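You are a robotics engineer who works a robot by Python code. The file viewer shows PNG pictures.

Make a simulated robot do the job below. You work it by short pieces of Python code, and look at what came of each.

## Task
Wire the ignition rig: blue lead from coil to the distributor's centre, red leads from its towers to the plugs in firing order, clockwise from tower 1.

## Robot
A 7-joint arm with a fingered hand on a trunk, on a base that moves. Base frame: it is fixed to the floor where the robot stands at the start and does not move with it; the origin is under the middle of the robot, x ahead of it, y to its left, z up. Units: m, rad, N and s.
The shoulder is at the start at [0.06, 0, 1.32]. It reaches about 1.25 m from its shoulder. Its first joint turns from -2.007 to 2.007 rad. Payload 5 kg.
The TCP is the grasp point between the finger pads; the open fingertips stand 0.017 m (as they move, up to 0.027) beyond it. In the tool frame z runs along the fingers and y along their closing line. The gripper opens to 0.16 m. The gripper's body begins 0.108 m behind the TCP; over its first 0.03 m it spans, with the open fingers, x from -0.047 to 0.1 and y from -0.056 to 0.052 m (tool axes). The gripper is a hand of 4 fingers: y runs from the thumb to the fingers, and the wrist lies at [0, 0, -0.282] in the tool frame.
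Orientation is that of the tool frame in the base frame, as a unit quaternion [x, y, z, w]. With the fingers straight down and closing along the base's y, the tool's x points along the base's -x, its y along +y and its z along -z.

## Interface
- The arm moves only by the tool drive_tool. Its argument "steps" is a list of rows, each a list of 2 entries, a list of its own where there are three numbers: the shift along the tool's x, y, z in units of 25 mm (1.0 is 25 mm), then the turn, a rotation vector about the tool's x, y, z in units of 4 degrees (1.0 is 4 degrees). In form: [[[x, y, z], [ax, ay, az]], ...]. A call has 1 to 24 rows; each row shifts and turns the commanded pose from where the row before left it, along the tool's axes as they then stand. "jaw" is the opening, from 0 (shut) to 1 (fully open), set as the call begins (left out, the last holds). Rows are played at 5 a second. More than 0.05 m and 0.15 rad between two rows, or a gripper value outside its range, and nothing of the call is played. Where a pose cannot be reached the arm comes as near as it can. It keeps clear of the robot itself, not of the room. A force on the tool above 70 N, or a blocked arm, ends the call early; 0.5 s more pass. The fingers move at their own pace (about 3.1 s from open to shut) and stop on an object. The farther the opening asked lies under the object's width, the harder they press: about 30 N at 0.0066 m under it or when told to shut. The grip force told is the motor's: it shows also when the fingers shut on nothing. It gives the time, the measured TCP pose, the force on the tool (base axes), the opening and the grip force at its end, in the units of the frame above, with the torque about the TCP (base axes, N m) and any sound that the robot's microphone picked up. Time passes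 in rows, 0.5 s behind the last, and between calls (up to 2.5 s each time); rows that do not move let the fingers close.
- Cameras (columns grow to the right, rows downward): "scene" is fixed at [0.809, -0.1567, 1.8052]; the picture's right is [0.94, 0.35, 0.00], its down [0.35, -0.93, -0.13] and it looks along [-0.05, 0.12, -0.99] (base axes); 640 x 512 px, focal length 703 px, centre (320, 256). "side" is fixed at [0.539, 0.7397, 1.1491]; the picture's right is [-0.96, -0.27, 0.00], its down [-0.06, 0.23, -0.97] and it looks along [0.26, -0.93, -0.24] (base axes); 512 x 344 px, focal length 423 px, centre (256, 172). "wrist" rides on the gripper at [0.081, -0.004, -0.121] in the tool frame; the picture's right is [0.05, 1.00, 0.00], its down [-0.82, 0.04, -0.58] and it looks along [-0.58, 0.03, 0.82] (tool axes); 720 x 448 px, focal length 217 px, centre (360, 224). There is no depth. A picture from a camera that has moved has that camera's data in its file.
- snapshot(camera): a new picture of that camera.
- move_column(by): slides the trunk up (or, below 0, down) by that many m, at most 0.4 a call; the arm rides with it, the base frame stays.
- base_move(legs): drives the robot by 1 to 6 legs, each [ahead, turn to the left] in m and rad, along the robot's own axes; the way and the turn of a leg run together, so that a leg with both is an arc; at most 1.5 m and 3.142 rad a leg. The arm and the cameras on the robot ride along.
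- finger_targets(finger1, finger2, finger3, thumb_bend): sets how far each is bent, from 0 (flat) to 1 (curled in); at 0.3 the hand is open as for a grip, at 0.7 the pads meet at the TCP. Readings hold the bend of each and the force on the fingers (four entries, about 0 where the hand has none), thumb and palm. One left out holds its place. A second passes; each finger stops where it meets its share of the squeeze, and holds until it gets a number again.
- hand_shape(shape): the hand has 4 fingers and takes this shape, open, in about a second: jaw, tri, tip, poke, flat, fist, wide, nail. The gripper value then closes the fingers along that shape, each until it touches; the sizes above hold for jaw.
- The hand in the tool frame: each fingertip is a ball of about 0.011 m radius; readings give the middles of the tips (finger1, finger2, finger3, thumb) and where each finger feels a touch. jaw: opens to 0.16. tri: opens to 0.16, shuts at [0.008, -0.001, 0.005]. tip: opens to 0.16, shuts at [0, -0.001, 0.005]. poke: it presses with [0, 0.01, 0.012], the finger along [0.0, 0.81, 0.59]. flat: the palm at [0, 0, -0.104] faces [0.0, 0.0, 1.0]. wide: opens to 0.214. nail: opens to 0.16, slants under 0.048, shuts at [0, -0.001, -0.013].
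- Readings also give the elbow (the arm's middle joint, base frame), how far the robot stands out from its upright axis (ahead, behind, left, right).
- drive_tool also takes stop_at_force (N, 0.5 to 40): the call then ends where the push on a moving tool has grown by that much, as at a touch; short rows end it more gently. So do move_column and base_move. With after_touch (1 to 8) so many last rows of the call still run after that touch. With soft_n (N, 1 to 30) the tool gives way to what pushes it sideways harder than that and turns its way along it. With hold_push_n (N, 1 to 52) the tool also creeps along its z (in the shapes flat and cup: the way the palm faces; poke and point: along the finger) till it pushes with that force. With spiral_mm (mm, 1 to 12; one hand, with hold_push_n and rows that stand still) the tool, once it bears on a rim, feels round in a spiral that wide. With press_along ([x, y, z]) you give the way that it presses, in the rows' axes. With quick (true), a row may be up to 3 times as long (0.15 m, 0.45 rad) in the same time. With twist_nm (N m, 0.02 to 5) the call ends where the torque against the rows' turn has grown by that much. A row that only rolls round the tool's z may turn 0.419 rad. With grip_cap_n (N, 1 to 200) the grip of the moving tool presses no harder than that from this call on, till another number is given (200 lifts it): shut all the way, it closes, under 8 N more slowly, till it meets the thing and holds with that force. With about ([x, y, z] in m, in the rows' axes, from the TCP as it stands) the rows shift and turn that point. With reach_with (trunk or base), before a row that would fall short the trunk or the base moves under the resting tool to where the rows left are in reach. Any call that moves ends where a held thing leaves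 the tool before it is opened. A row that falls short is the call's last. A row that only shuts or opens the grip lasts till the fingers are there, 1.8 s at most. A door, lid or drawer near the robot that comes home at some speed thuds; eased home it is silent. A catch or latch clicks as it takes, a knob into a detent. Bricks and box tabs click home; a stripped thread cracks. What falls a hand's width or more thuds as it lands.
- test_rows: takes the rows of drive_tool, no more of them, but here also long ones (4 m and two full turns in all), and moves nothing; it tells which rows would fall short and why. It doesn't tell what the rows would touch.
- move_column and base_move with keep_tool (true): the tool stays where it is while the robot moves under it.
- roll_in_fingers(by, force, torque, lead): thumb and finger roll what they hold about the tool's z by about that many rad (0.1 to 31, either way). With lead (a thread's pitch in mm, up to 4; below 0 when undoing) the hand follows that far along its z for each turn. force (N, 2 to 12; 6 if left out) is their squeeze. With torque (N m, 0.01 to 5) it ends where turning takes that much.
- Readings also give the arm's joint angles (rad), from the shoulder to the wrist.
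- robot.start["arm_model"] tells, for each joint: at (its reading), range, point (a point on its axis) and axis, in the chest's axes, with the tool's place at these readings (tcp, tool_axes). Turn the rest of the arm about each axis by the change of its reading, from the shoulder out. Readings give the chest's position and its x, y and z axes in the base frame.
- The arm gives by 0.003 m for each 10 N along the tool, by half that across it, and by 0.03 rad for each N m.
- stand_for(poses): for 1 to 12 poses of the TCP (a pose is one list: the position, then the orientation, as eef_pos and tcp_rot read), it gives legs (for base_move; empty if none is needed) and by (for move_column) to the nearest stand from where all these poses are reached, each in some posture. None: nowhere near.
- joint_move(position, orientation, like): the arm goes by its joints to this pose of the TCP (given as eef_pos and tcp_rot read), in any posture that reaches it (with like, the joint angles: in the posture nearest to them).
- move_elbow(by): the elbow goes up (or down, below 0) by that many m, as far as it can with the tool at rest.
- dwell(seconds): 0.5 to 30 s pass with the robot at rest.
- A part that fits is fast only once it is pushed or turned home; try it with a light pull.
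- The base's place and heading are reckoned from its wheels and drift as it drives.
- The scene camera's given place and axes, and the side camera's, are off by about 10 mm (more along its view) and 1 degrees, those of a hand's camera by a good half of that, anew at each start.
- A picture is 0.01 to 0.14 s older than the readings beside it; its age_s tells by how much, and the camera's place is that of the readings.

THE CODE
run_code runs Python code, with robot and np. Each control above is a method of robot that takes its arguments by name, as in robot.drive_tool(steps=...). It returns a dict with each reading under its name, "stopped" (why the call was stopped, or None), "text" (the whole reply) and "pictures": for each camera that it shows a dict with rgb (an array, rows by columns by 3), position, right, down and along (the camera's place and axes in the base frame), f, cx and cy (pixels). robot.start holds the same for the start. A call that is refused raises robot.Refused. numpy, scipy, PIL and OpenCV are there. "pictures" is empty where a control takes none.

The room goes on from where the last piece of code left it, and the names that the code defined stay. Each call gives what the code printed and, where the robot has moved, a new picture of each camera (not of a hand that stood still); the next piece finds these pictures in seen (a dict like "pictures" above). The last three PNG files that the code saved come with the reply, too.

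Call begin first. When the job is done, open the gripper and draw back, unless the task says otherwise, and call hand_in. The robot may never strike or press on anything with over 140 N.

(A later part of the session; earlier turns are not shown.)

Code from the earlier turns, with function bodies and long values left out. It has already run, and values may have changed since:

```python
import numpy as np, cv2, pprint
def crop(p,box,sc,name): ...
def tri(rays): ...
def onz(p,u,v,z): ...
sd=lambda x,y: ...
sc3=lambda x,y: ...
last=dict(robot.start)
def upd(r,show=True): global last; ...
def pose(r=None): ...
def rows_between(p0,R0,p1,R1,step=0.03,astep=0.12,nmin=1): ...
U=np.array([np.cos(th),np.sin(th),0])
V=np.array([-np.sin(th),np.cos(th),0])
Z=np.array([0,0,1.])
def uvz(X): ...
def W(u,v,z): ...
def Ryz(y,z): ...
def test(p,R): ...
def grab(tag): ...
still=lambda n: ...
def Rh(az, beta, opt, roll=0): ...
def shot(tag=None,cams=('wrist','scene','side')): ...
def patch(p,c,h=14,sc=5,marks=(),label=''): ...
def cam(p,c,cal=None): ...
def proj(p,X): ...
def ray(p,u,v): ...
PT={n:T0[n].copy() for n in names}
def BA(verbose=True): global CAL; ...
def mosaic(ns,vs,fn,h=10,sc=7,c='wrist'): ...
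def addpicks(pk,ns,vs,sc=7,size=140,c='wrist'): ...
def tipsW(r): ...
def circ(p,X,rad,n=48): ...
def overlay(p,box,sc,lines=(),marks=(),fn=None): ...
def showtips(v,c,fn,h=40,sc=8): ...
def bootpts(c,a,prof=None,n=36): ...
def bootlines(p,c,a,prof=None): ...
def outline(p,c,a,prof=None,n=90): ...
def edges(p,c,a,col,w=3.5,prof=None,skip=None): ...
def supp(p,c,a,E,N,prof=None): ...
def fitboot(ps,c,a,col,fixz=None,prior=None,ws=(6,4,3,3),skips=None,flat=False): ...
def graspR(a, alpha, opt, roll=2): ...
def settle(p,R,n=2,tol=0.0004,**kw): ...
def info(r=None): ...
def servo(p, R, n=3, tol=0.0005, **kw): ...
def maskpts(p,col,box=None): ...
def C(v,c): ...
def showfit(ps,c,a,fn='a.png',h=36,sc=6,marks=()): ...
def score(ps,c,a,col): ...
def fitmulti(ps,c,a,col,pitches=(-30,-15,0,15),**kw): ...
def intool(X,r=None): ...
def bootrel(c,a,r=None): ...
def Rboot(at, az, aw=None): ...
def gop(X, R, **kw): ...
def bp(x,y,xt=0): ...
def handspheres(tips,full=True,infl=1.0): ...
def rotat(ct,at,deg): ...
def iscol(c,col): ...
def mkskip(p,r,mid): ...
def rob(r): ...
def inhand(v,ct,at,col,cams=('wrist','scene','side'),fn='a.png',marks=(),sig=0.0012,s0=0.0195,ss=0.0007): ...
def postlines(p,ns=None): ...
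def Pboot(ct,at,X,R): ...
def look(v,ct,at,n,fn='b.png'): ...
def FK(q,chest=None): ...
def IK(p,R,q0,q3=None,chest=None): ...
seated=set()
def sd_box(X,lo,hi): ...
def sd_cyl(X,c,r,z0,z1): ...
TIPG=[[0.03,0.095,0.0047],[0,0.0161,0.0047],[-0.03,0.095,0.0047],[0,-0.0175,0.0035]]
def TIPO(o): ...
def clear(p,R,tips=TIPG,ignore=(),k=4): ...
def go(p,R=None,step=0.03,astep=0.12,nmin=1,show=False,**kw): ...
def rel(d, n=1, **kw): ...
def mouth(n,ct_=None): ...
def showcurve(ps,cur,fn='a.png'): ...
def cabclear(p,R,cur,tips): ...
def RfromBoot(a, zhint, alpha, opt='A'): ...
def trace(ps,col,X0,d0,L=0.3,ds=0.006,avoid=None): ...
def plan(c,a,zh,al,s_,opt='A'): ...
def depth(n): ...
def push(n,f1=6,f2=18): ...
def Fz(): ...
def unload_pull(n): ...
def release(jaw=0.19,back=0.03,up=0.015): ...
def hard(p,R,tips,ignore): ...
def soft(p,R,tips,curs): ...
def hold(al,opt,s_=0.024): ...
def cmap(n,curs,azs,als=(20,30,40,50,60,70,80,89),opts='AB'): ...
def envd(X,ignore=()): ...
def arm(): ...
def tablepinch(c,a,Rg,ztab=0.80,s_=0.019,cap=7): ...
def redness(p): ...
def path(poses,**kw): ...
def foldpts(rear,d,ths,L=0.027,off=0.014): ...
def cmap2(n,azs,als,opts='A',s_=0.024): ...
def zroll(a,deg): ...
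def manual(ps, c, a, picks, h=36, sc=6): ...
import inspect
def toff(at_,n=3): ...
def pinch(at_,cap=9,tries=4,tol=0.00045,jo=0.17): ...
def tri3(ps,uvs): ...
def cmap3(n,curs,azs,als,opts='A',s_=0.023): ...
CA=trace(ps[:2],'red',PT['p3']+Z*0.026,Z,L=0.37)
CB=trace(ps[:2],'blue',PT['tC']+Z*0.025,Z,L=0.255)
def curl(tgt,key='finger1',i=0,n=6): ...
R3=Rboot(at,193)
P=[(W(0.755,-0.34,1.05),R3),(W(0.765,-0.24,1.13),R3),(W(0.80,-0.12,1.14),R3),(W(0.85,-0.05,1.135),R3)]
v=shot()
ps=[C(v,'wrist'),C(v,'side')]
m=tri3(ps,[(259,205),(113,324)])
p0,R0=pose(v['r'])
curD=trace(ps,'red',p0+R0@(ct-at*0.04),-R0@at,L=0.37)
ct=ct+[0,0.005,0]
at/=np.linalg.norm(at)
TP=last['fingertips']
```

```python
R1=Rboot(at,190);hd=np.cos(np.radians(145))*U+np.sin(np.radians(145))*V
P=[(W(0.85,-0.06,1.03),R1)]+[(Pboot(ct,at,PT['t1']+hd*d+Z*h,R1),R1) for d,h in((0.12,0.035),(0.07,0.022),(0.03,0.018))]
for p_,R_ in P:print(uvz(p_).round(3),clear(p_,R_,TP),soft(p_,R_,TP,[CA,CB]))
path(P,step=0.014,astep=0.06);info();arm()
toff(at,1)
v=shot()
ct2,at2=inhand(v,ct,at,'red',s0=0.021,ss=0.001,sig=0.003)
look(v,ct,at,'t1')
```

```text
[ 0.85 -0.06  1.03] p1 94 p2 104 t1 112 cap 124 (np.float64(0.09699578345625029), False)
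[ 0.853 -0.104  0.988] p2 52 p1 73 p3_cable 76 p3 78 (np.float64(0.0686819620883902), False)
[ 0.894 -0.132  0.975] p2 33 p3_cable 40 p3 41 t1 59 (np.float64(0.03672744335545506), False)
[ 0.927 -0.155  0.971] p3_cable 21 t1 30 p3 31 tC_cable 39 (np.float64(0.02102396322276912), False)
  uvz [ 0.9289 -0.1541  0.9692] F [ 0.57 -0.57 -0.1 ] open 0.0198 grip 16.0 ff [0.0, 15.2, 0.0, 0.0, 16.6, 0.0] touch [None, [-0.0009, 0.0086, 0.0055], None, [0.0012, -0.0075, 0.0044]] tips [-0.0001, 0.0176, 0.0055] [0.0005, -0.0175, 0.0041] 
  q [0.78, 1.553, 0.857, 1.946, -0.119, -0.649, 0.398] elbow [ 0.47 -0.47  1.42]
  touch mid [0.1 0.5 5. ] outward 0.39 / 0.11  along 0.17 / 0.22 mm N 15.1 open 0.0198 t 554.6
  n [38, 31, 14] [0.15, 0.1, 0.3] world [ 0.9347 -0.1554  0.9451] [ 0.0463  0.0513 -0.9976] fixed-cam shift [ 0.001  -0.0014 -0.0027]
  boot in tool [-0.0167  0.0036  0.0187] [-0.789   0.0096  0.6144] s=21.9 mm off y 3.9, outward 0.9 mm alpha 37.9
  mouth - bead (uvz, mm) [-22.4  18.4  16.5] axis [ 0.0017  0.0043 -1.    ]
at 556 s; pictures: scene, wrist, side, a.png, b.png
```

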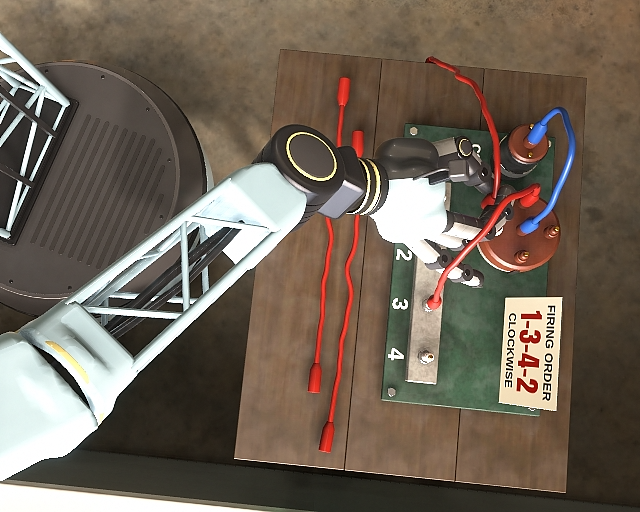

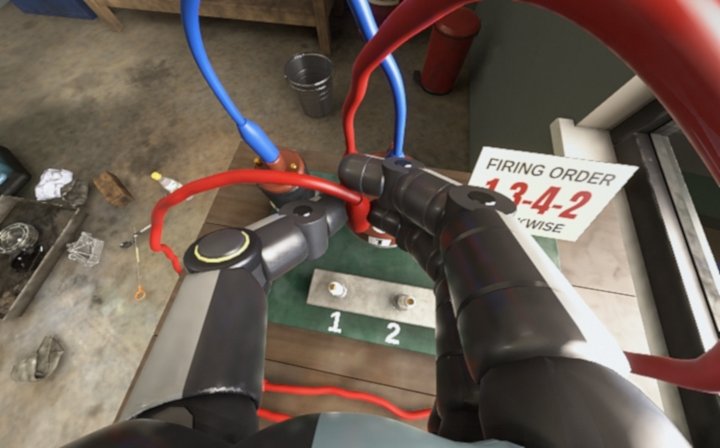

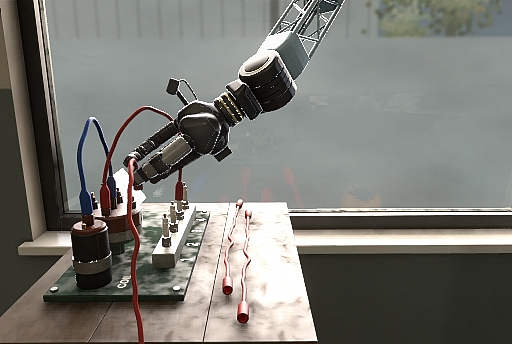

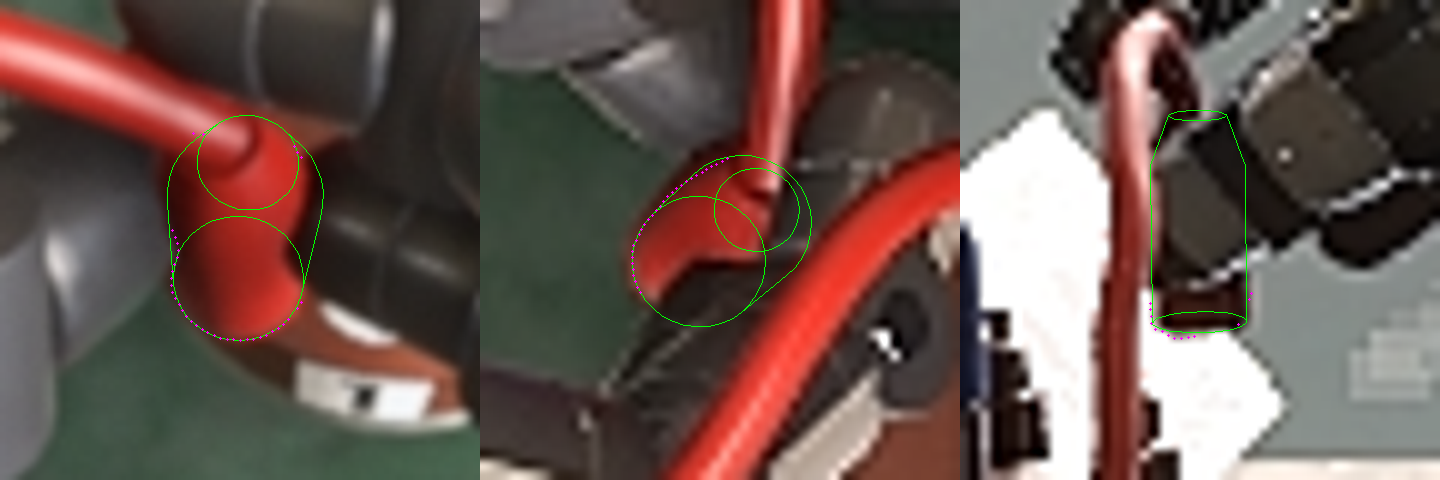

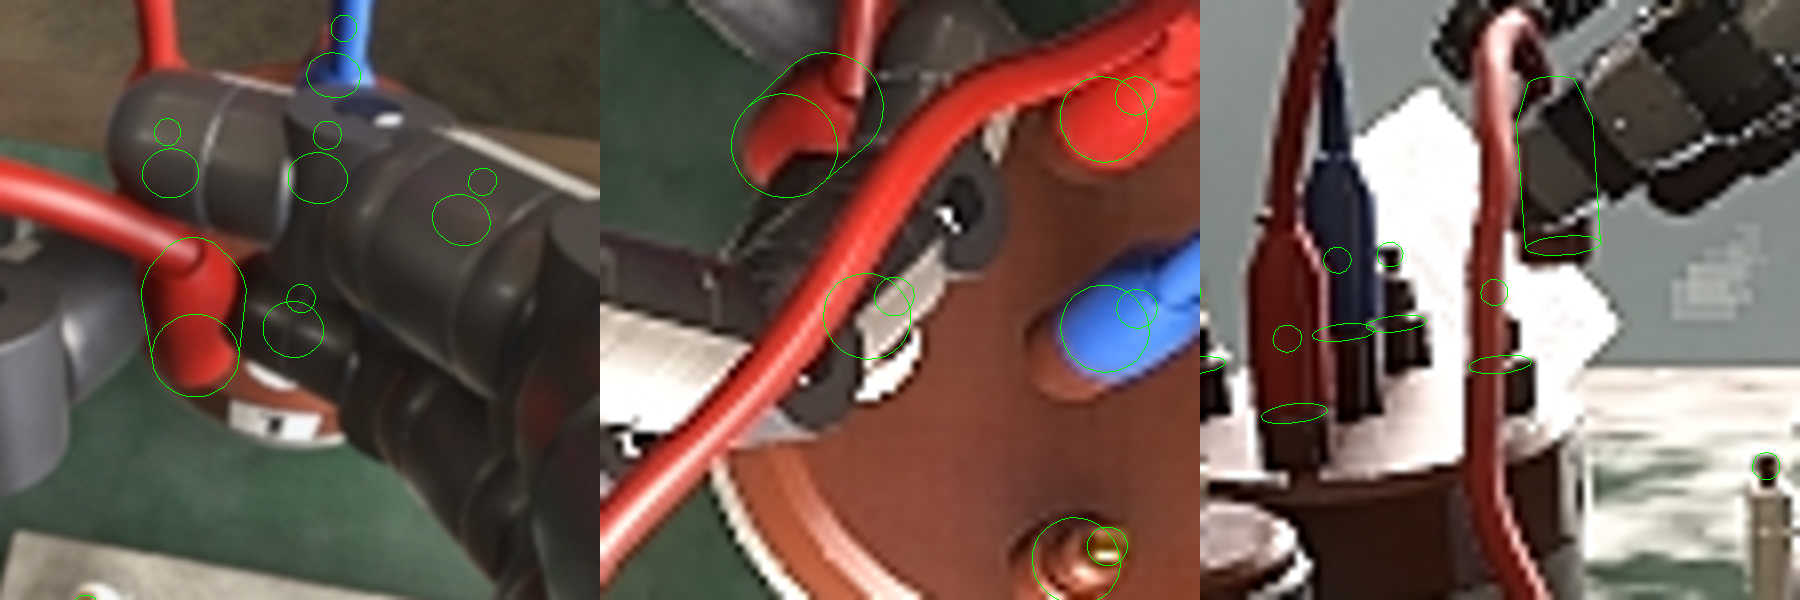

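```python
ct=ct2.copy();at=(at+at2*0.5);at/=np.linalg.norm(at)
p0,R0=pose()
pt=Pboot(ct,at,PT['t1']+Z*0.012,R0)
go(pt,R0,step=0.006,stop_at_force=4);info()
servo(pt,R0,n=1,tol=0.0008)
v=shot()
ct2,at2=inhand(v,ct,at,'red',s0=0.0215,ss=0.001,sig=0.003)
look(v,ct,at,'t1')
```

```text
uvz [ 0.9492 -0.1737  0.9669] F [ 0.83 -0.75 -0.1 ] open 0.0198 grip 15.4 ff [0.0, 15.1, 0.0, 0.0, 16.6, 0.1] touch [None, [-0.0001, 0.0094, 0.0059], None, [0.001, -0.0074, 0.0038]] tips [-0.0001, 0.0176, 0.0055] [0.0005, -0.0175, 0.0041] 
  n [24, 6, 0] [0.22, 0.21, None] world [ 0.9558 -0.1797  0.9423] [ 0.0121 -0.0464 -0.9988] fixed-cam shift [ 0.     -0.0009 -0.0002]
  boot in tool [-0.0156  0.0075  0.0187] [-0.8141  0.1011  0.5719] s=21.6 mm off y 5.9, outward 2.6 mm alpha 34.9
  mouth - bead (uvz, mm) [-0.6 -0.7 12.8] axis [ 0.0183  0.0199 -0.9996]
at 559 s; pictures: scene, wrist, side, a.png, b.png
```

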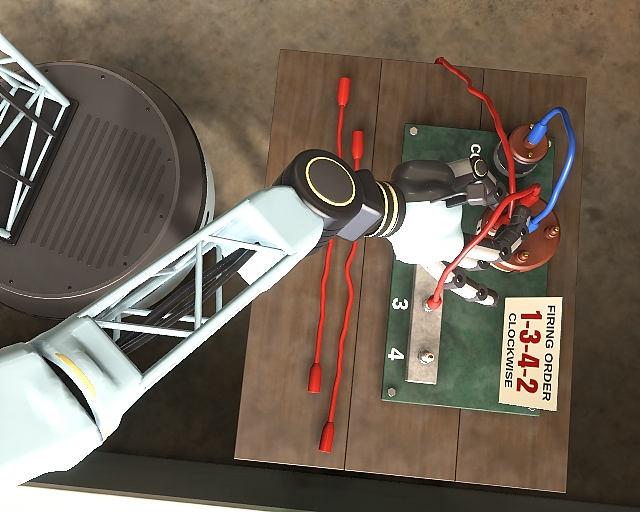

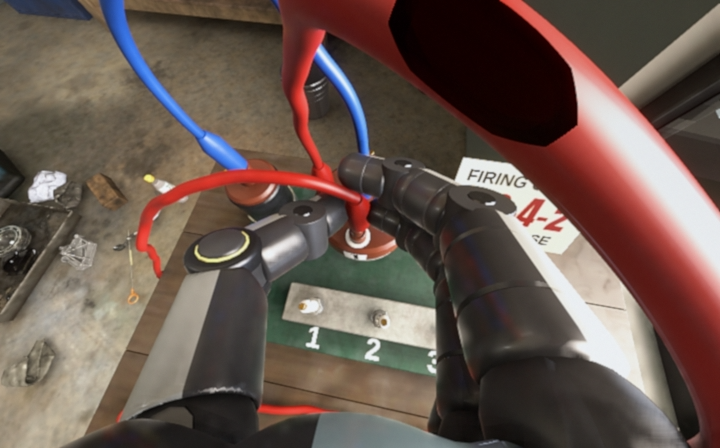

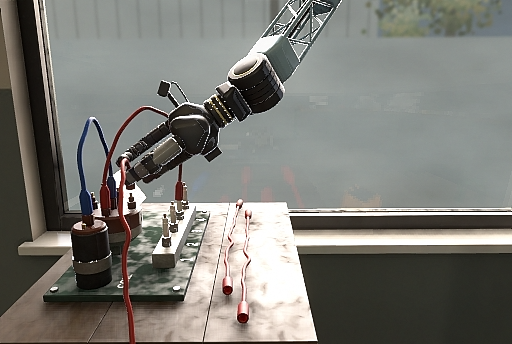

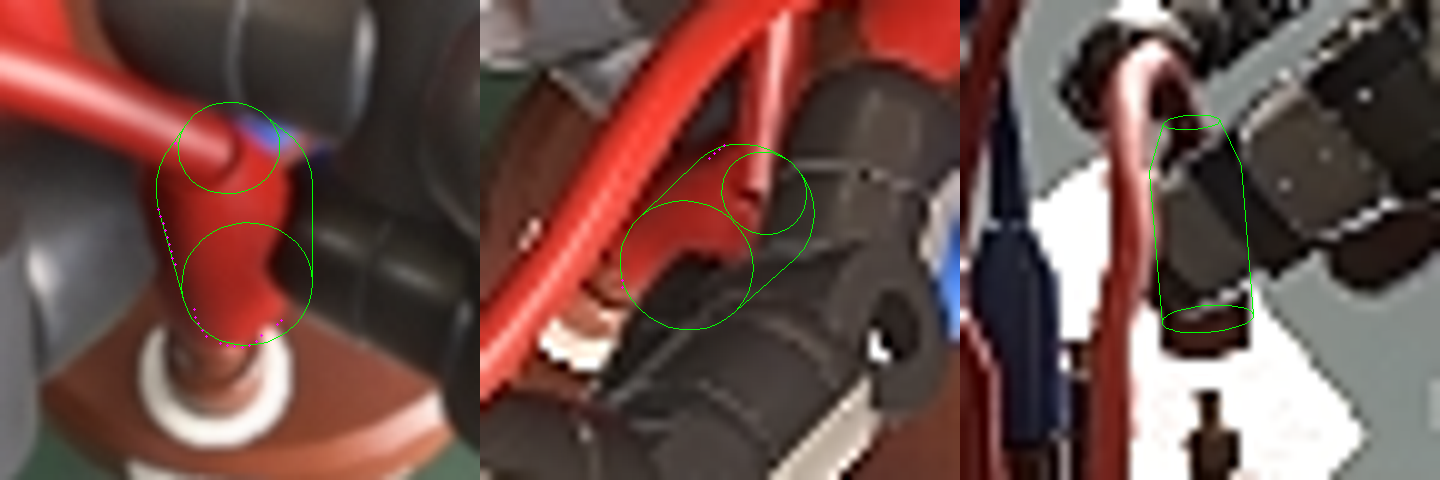

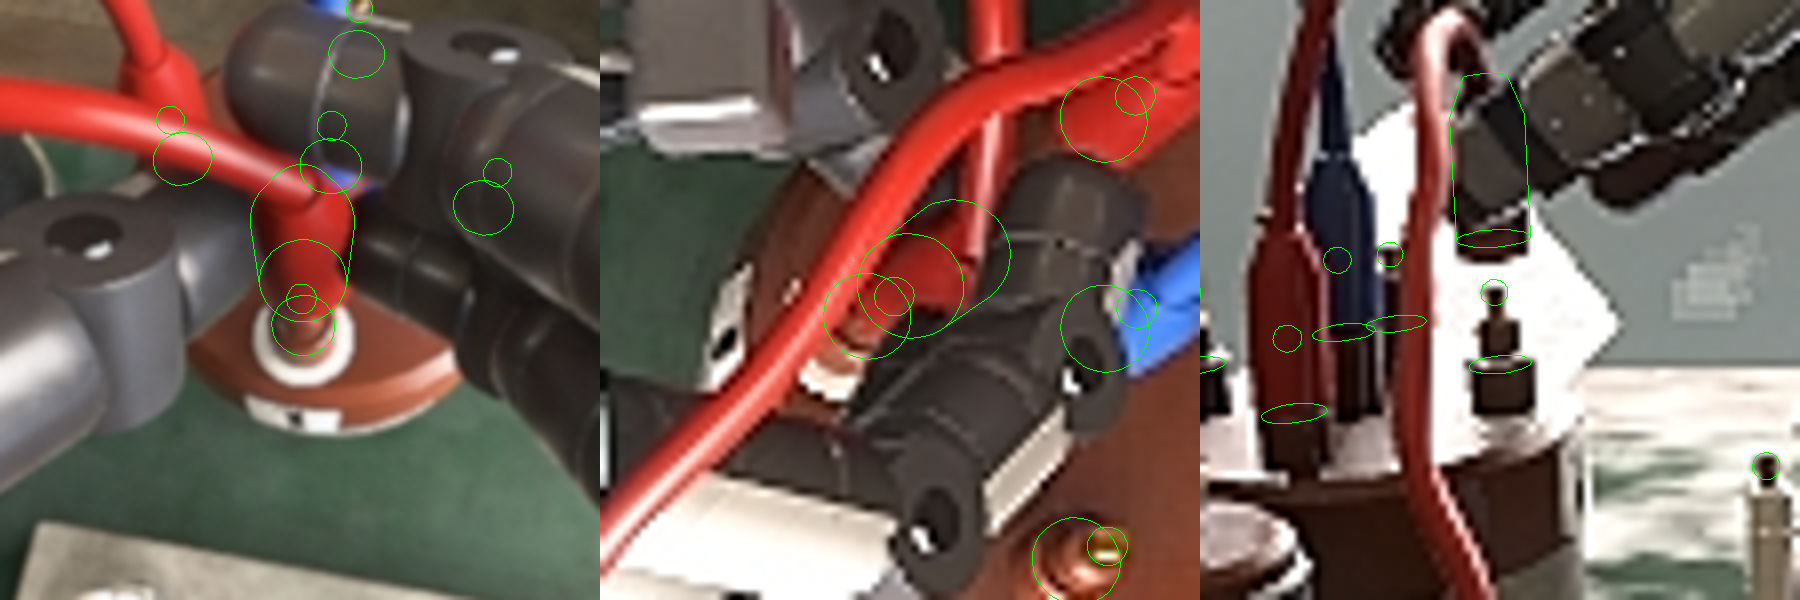

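```python
rel(W(0.0003,0.0015,0),1,tail=still(1))
ct=ct+pose()[1].T@W(0,-0.001,-0.002)
ok=push('t1')
if ok and 'snap' in str(last.get('heard','')): unload_pull('t1')
v=shot();look(v,ct,at,'t1')
```

```text
uvz [ 0.9478 -0.1731  0.9481] F [-0.74 -0.42 -0.1 ] open 0.0199 grip 16.8 ff [0.0, 15.9, 0.0, 0.0, 17.5, 0.0] touch [None, [-0.0015, 0.0083, 0.006], None, [0.0012, -0.0073, 0.0041]] tips [-0.0001, 0.0176, 0.0055] [0.0005, -0.0175, 0.0041] stopped in row 14: the force on the tool changed by as much as was asked; the commanded pose now lies on the row's line, as far along as the tool got
  mouth - bead [-1.3 -0.6 -7.2]
  >> heard snap
  uvz [ 0.9485 -0.1724  0.9405] F [-0.3  -0.33  3.8 ] open 0.0198 grip 16.8 ff [0.0, 17.2, 0.0, 0.1, 18.0, 0.0] touch [None, [-0.0011, 0.0089, 0.0054], None, [0.0012, -0.0067, 0.0039]] tips [-0.0001, 0.0176, 0.0055] [0.0005, -0.0175, 0.0041] stopped in row 14: the force on the tool changed by as much as was asked; the commanded pose now lies on the row's line, as far along as the tool got
   heard snap
  mouth - bead [ -0.6   0.3 -14.8]
  uvz [ 0.9485 -0.1724  0.9408] F [ 0.01 -0.23 -1.83] open 0.0198 grip 17.0 ff [0.1, 16.5, 0.1, 0.0, 17.6, 0.0] touch [None, [-0.0014, 0.0087, 0.0061], None, [0.001, -0.0072, 0.0029]] tips [-0.0001, 0.0176, 0.0055] [0.0005, -0.0175, 0.0041] 
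  uvz [ 0.9485 -0.1732  0.9415] F [-0.99 -0.07 -5.81] open 0.0198 grip 17.2 ff [0.0, 16.1, 0.1, 0.0, 17.5, 0.0] touch [None, [-0.0014, 0.0086, 0.0056], None, [0.0011, -0.0075, 0.004]] tips [-0.0001, 0.0176, 0.0055] [0.0005, -0.0175, 0.0041] 
  mouth - bead [ -0.7  -0.5 -13.8]
  holds a pull: True
  mouth - bead (uvz, mm) [ -0.5  -0.5 -14.2] axis [ 0.0185  0.0217 -0.9996]
at 570 s; pictures: scene, wrist, side, b.png
```

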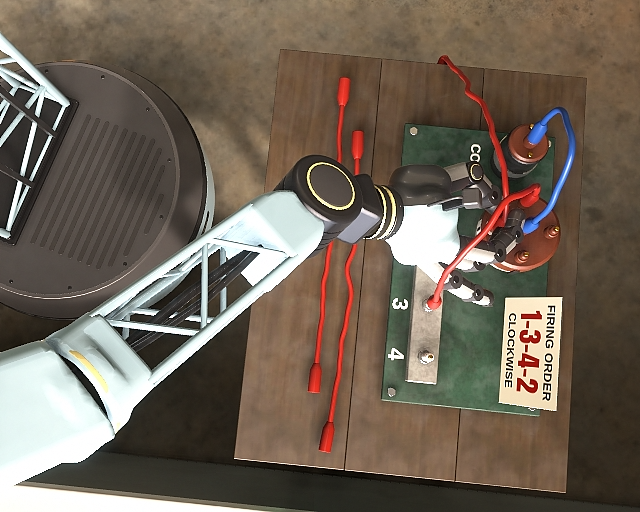

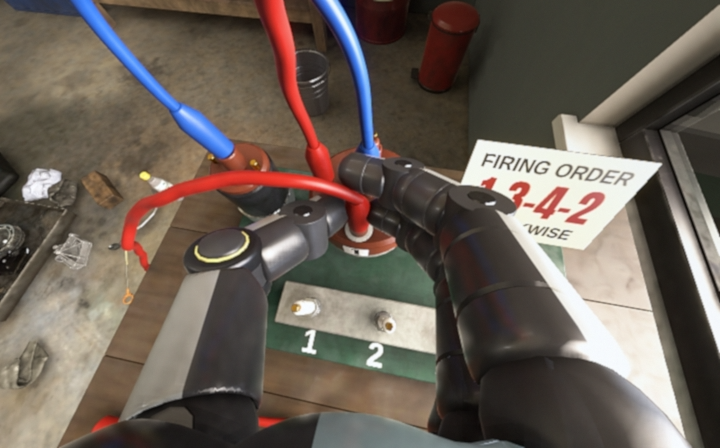

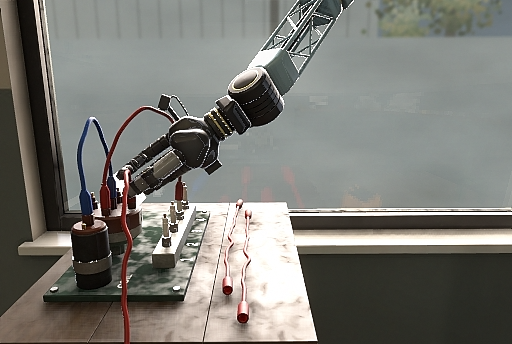

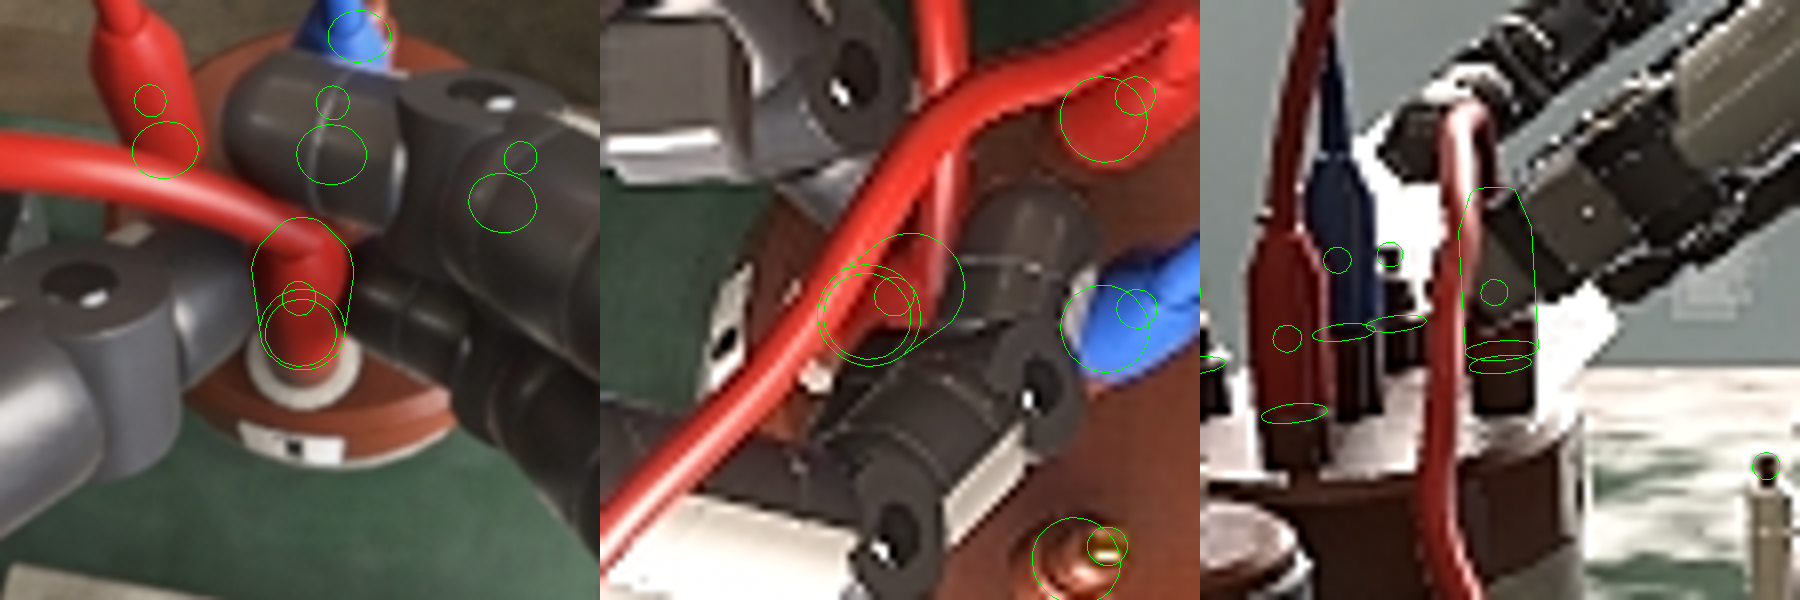

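```python
seated.add('t1')
r=robot.finger_targets(finger2=0.62,thumb_bend=0.62,finger1=0.72);upd(r,False);info();print(last['bend'])
rel(W(-0.006,-0.002,0.003),2,stop_at_force=3);info()
curl(0.40);info()
p0,R0=pose();TP=last['fingertips']
P=[(p0+W(-0.025,0.0,0.012),R0),(p0+W(-0.06,0.025,0.035),R0),(p0+W(-0.12,0.05,0.07),R0)]
for p_,R_ in P:print(clear(p_,R_,TP),soft(p_,R_,TP,[CA,CB]))
path(P,step=0.008,stop_at_force=4);info()
v=shot()
```

```text
uvz [ 0.9498 -0.1734  0.9393] F [-0.27  0.06  0.71] open 0.0308 grip 0.0 ff [0.0, 0.0, 0.1, 0.0, 0.1, 0.0] touch None tips [0.0002, 0.0268, 0.0051] [-0.0001, -0.0292, 0.0034] 
[0.72, 0.62, 0.26, 0.62]
  uvz [ 0.9418 -0.1745  0.9431] F [-0.59 -0.25  0.8 ] open 0.0308 grip 0.1 ff [0.0, 0.0, 0.1, 0.1, 0.0, 0.0] touch None tips [0.0002, 0.0268, 0.0051] [-0.0001, -0.0292, 0.0034] 
   573.9 [0.55, 0.62, 0.26, 0.62] [0.0301, 0.0376, 0.0104] [0.0, 0.1, 0.1, 0.0, 0.0, 0.0]
   575.4 [0.4, 0.62, 0.26, 0.62] [0.0298, 0.0693, 0.0066] [0.1, 0.0, 0.1, 0.0, 0.1, 0.1]
  uvz [ 0.9419 -0.1742  0.9429] F [-0.02 -0.04  0.05] open 0.0884 grip 0.0 ff [0.1, 0.0, 0.1, 0.0, 0.1, 0.1] touch None tips [0.0002, 0.0268, 0.0051] [-0.0001, -0.0292, 0.0034] 
p3_cable -0 p3 5 t1 21 t1_cable 26 (np.float64(0.0022496111326169637), False)
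p3_cable 23 p3 29 p2 42 t1_cable 47 (np.float64(0.020524005499300495), False)
p3_cable 81 p2 88 p3 91 t1_cable 102 (np.float64(0.0516255580347305), False)
  uvz [ 0.8228 -0.1252  1.0132] F [-0.16  0.56 -0.3 ] open 0.0892 grip 0.2 ff [0.1, 0.0, 0.0, 0.1, 0.0, 0.0] touch None tips [0.0002, 0.0268, 0.0051] [-0.0001, -0.0292, 0.0034]
at 583 s; pictures: scene, wrist, side
```

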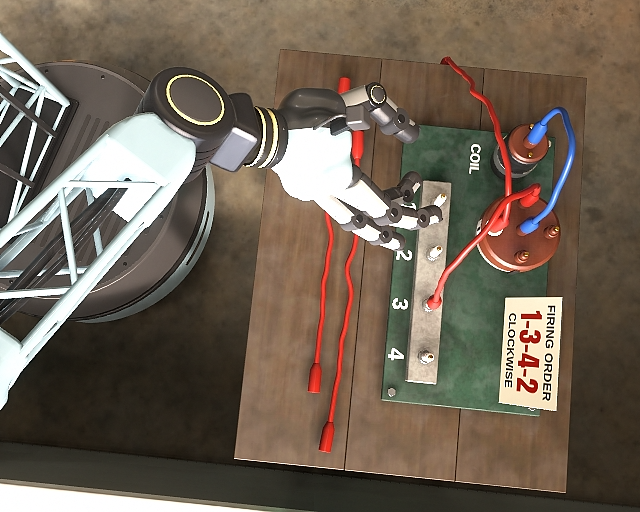

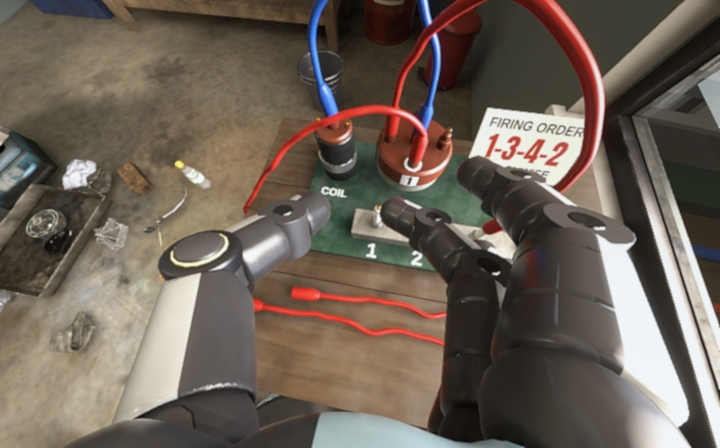

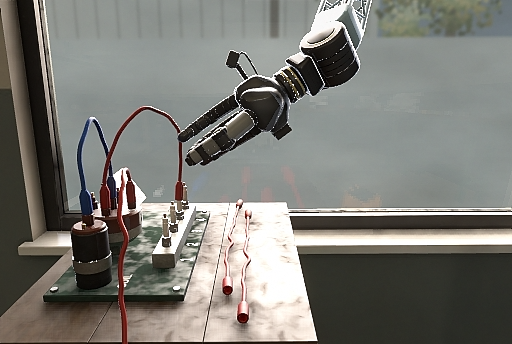

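```python
upd(robot.drive_tool(steps=still(2),jaw=0.19),False)
r=robot.move_column(by=-0.13,keep_tool=True);upd(r,False);print(last['chest position']);arm()
q=np.array(last['joint angles'])
ctg,atg=hold(50,'A',0.023);ctg=ctg+[0,0.002,0]
c0=W(0.88,0.112,0.73)
for az in(170,150,130,110,90,75):
    R_=Rboot(atg,az);p_=Pboot(ctg,atg,c0,R_);q,e,J=IK(p_,R_,q);print(az,q.round(2),round(e,4),clear(p_,R_,TIPG))
cmap3('p1',[CA],range(120,230,15),(30,40,50,60),'A')
```

```text
[0.1404, -0.0005, 1.3125]
  q [0.911, 1.225, 0.986, 2.377, 0.079, -0.78, 0.417] elbow [ 0.41 -0.48  1.46]
170 [ 0.2   1.71  0.96  1.87  0.48 -1.26  0.46] 0.0 table -34 board 31 coilbody 92 coil 113
150 [ 0.12  1.79  1.06  1.76  0.61 -1.5   0.63] 0.0 table -31 board 37 block 118 coilbody 121
130 [ 0.04  1.86  1.17  1.6   0.74 -1.68  0.79] 0.0 table -31 board 52 block 138 coilbody 153
110 [-0.04  1.91  1.28  1.41  0.86 -1.82  0.95] 0.0 table -31 board 81 coilbody 165 block 168
90 [-0.12  1.96  1.4   1.19  0.96 -1.91  1.11] 0.0 table -6 board 113 coilbody 157 studs 175
75 [-0.17  1.98  1.49  1.02  1.03 -1.96  1.23] 0.0 table 12 board 123 coilbody 146 coil 169
p1 A    alpha (30, 40, 50, 60)
 120   32 cap   87 |  32 cap   81 |  32 cap   56 |  32 cap   32 |
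 135   38 cap   67 |  37 cap   63 |  37 cap   57 |  37 cap   31 |
 150   34 p2    44 |  33 p2    42 |  30 p2    39 |  27 p2    31 |
 165   25 p2    31 |  24 p3    30 |  19 p3    28 |  14 p3    27 |
 180   14 p3    33 |  14 p3    33 |  13 p3    35 |  13 p3    34 |
 195   -8 p3    38 |  -9 p3    38 |  -9 p3    35 |  -9 p3    32 |
 210    3 p3    35 |   3 p3    31 |   4 p3    30 |   6 p3    29 |
 225    0 cap   26 |   3 t1    20 |   1 t1    17 |  -3 t1    16 |
at 586 s; pictures: scene, wrist, side
```

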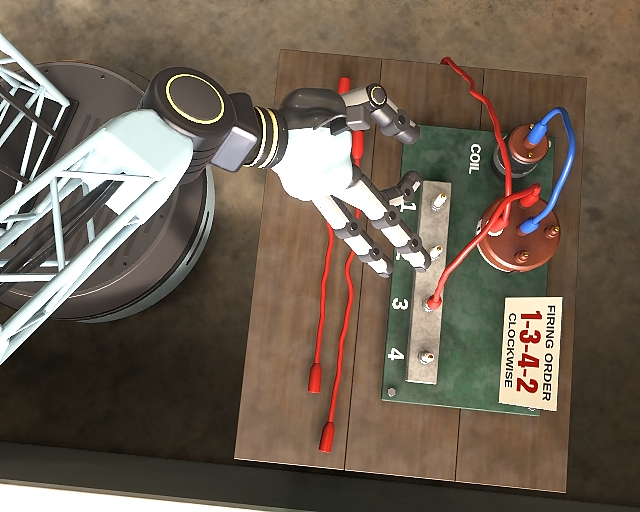

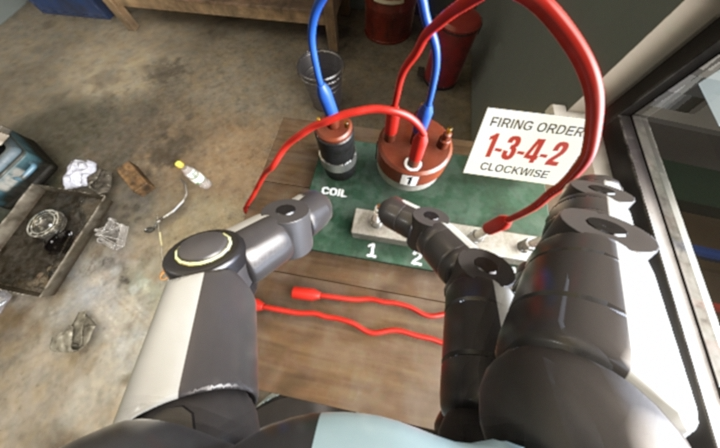

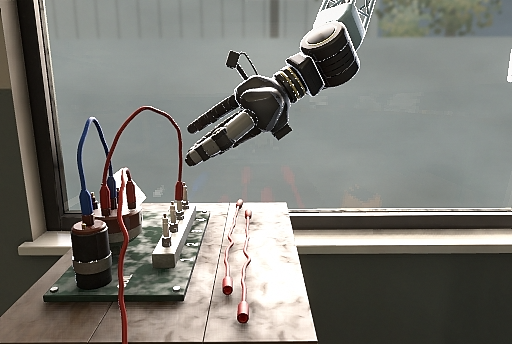

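```python
r=robot.move_elbow(by=0.15);upd(r,False);arm()
P=[(W(0.79,0.02,1.0),Rboot(atg,155)),(W(0.83,0.14,0.93),Rboot(atg,120))]
path(P,step=0.025,astep=0.11);info();arm()
r=robot.move_elbow(by=0.2);upd(r,False);arm()
vA=shot()
```

```text
q [0.468, 0.871, 0.49, 2.375, -0.295, -0.845, 1.19] elbow [ 0.51 -0.31  1.61]
  uvz [0.8291 0.1404 0.931 ] F [-0.18 -0.68 -0.6 ] open 0.0289 grip 0.1 ff [0.0, 0.0, 0.0, 0.0, 0.0, 0.0] touch None tips [-0.0005, 0.0248, 0.0061] [0.0005, -0.028, 0.0038] 
  q [-0.393, 1.093, 0.588, 1.787, 1.634, -1.213, 1.147] elbow [0.65 0.03 1.51]
  q [-0.768, 0.976, 0.093, 1.787, 1.958, -0.857, 1.056] elbow [0.58 0.16 1.56]
at 594 s; pictures: scene, wrist, side
```

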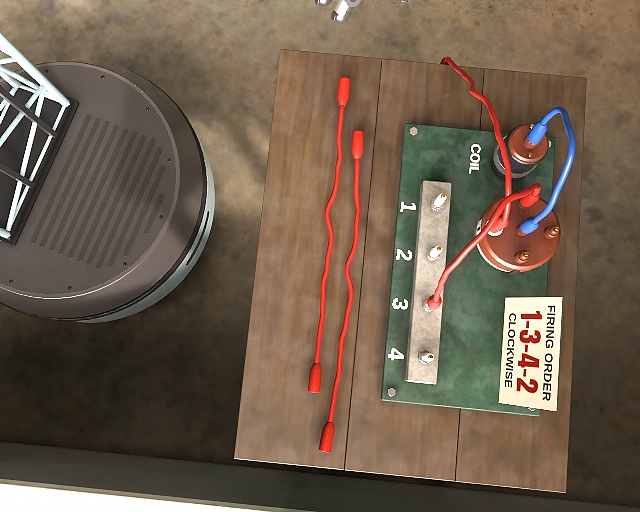

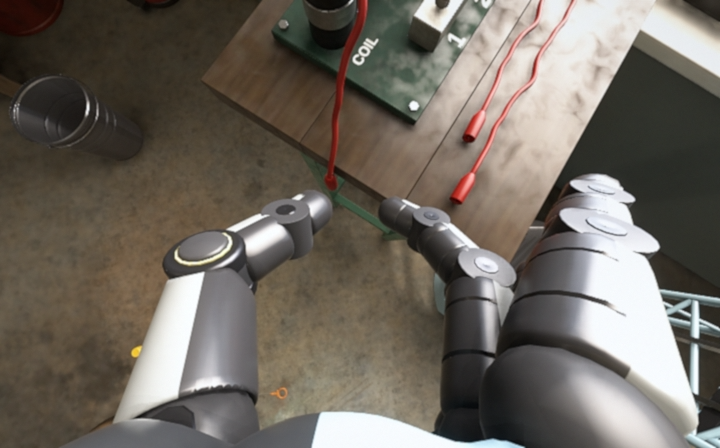

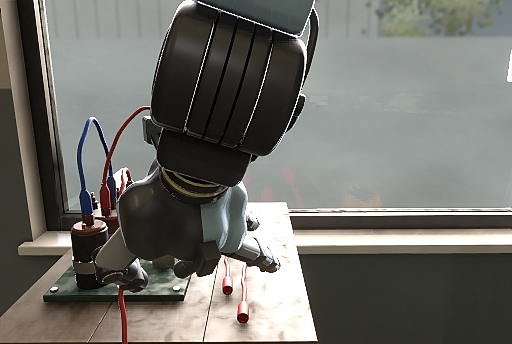

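```python
R_=Rboot(hold(35,'A')[1],88)
go(W(0.885,0.155,0.83),R_,step=0.02,astep=0.09);info();arm()
vB=shot()
ps=[C(vA,'wrist'),C(vB,'wrist'),C(vB,'scene')]
c0=W(0.883,0.10,0.745)
showfit(ps,c0,-Z,h=40,sc=6)
```

```text
uvz [0.8869 0.1554 0.8285] F [ 0.82 -0.02 -0.4 ] open 0.0289 grip 0.0 ff [0.1, 0.1, 0.0, 0.0, 0.0, 0.0] touch None tips [-0.0005, 0.0248, 0.0061] [0.0005, -0.028, 0.0038] 
  q [-0.782, 1.473, 0.087, 0.984, 2.297, -1.449, 1.042] elbow [0.63 0.2  1.32]
at 596 s; pictures: scene, wrist, side, a.png
```

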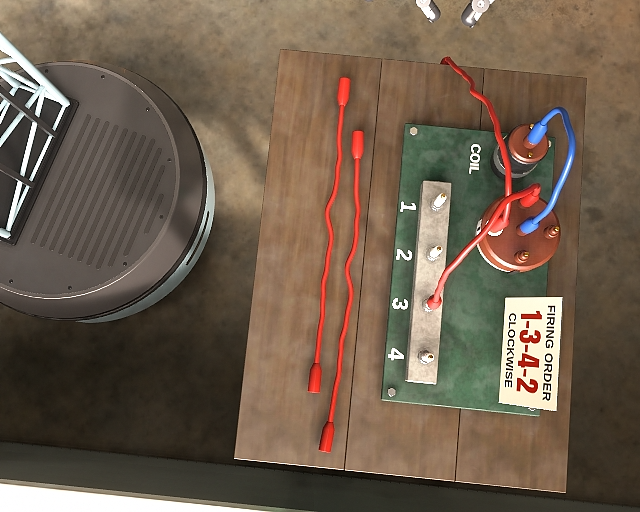

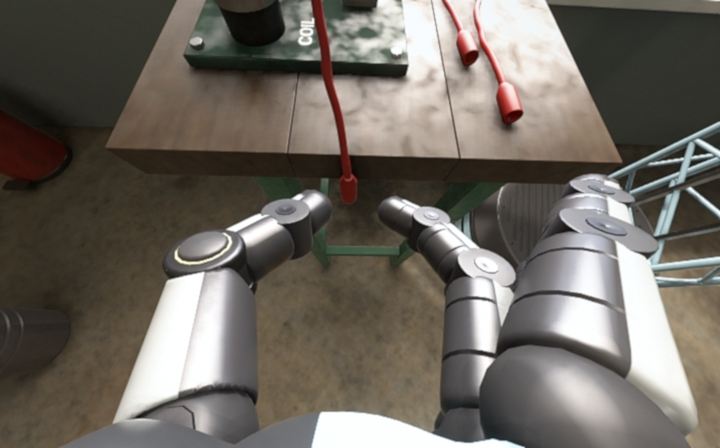

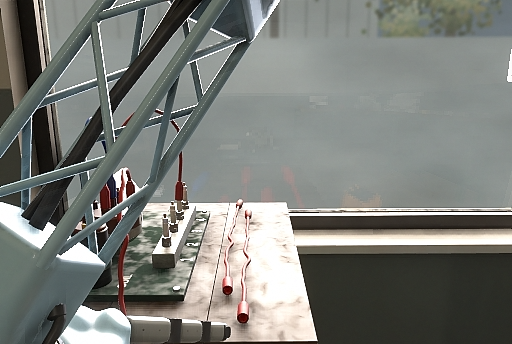

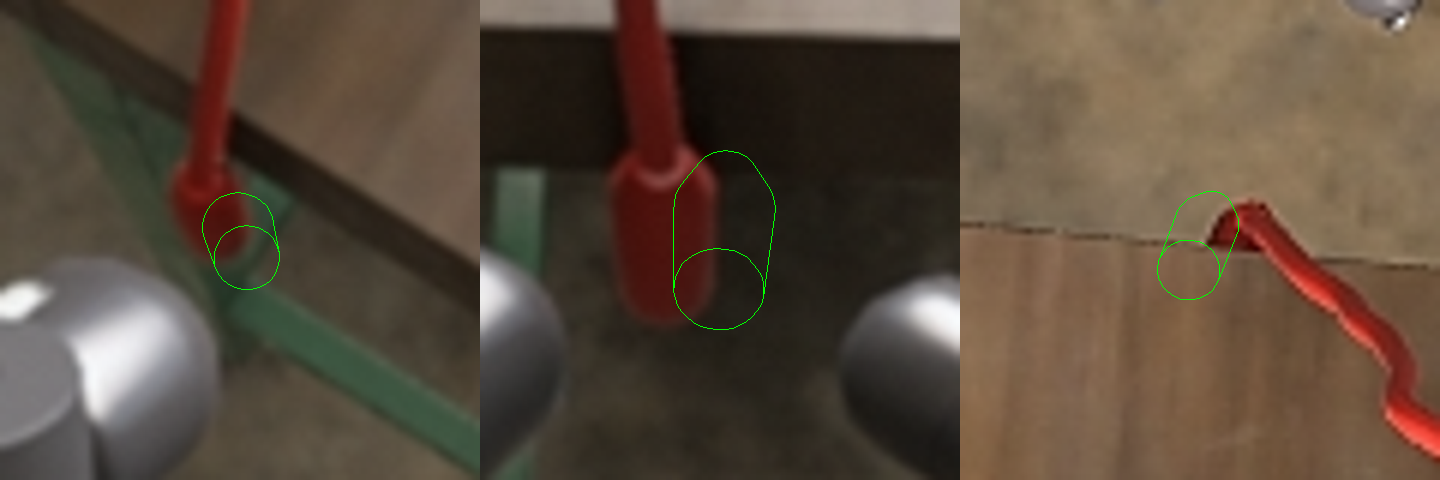

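```python
c1,a1=manual(ps,c0,-Z,[((216,230),(204,178)),((666,284),(660,165)),(None,(1252,215))],h=40,sc=6)
c1,a1,Es,res=fitboot(ps[:2],c1,a1,'red',ws=(3,3,2.5));print(uvz(c1),uvz(a1),res)
showfit(ps,c1,a1,h=40,sc=6)
pw=ps[1]
print('edge',uvz(onz(pw,108,148,0.8)),uvz(onz(pw,618,162,0.8)),uvz(onz(pw,370,155.5,0.8)))
for al in(15,22,30,38):
    row=''
    for az in(95,88,80,72,64):
        ct_,at_=hold(al,'A',0.021);R_=Rboot(at_,az);p_=Pboot(ct_,at_,c1,R_)
        row+=' %d: %.0f/%.0f |'%(az,hard(p_,R_,TIPG,[])[0]*1e3,hard(p_,R_,TIPO(0.026),[])[0]*1e3)
    print(al,row)
```

```text
manual [0.8928 0.0994 0.7461] [-0.0121  0.033  -0.9994] res [-0.1  0.6 -0.5  1.  -0.2 -0.5  0.1 -0.4  0.2  0.7]
[0.8927 0.099  0.7462] [-0.0151  0.0628 -0.9979] [0.44, 0.23]
edge [1.0948 0.0871 0.8   ] [0.6457 0.0831 0.8   ] [0.8743 0.0855 0.8   ]
15  95: -12/1 | 88: -1/2 | 80: -0/-2 | 72: -2/-5 | 64: -5/-9 |
22  95: -15/0 | 88: -4/2 | 80: -0/-2 | 72: -2/-5 | 64: -5/-9 |
30  95: -17/-4 | 88: -8/2 | 80: -0/-2 | 72: -2/-5 | 64: -5/-9 |
38  95: -19/-7 | 88: -11/1 | 80: -0/-2 | 72: -3/-5 | 64: -5/-9 |
at 596 s; pictures: a.png
```

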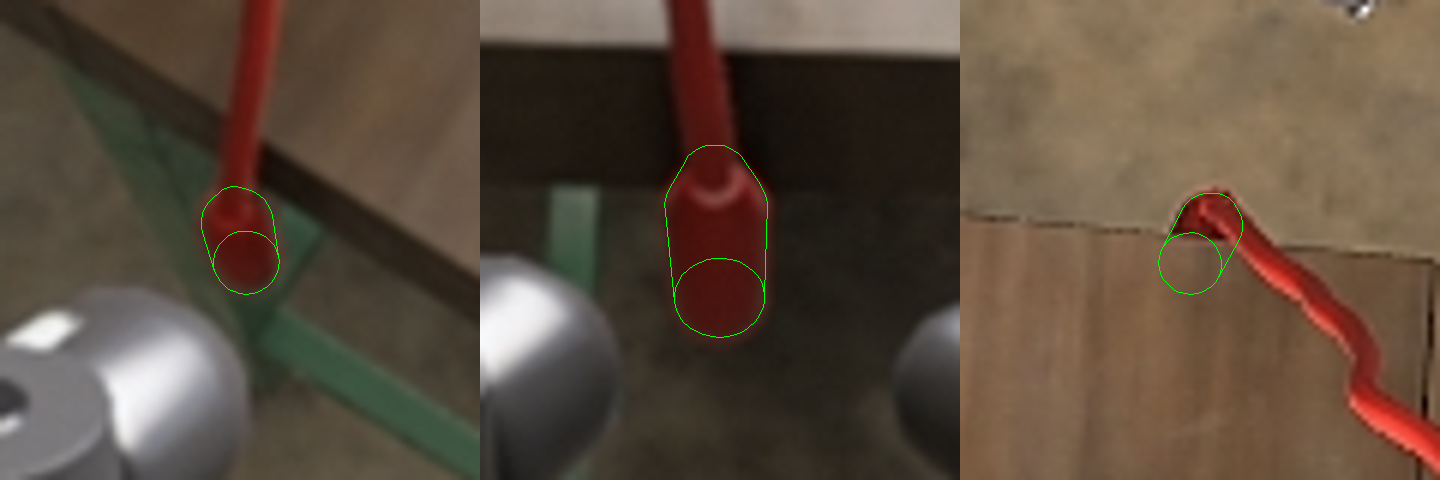

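```python
o,d=ray(pw,360,155.5+22) if len(inspect.signature(ray).parameters)==3 else (None,None)
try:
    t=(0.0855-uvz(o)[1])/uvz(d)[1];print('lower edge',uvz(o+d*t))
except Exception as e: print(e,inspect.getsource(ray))
c1=W(0.8927,0.0985,0.7462)
ctg,atg=hold(30,'A',0.021);ctg=ctg+[0,0.002,0]
Rg=Rboot(atg,87);pg=Pboot(ctg,atg,c1,Rg)
go(pg+W(0.001,0.022,0.012),Rg,step=0.01,jaw=0.17);info()
go(pg+W(0,0.008,0.002),Rg,step=0.004,stop_at_force=2.5);info();arm()
v=shot(cams=('wrist',))
pw=C(v,'wrist')
c2,a2,Es,res=fitboot([pw],c1,-Z,'red',ws=(5,4,3,3),prior=lambda cc,aa:np.r_[(cc[2]-0.7462)/0.0007,aa[:2]/0.02]);print(uvz(c2),uvz(a2),res)
showfit([pw],c2,a2,h=50,sc=7);bootrel(c2,a2)
```

```text
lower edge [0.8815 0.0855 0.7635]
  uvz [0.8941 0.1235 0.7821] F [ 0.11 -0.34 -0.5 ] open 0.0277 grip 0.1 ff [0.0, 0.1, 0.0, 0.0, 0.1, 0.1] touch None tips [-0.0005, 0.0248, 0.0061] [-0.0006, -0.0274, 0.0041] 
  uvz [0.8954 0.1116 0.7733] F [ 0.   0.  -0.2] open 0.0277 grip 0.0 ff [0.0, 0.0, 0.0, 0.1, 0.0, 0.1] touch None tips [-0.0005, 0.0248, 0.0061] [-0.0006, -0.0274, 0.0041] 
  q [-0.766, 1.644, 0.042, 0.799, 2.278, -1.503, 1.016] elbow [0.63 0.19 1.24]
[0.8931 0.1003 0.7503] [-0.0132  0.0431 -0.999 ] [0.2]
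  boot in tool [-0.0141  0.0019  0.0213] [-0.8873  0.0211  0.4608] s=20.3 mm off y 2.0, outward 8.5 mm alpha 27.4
at 600 s; pictures: scene, wrist, side, a.png
```

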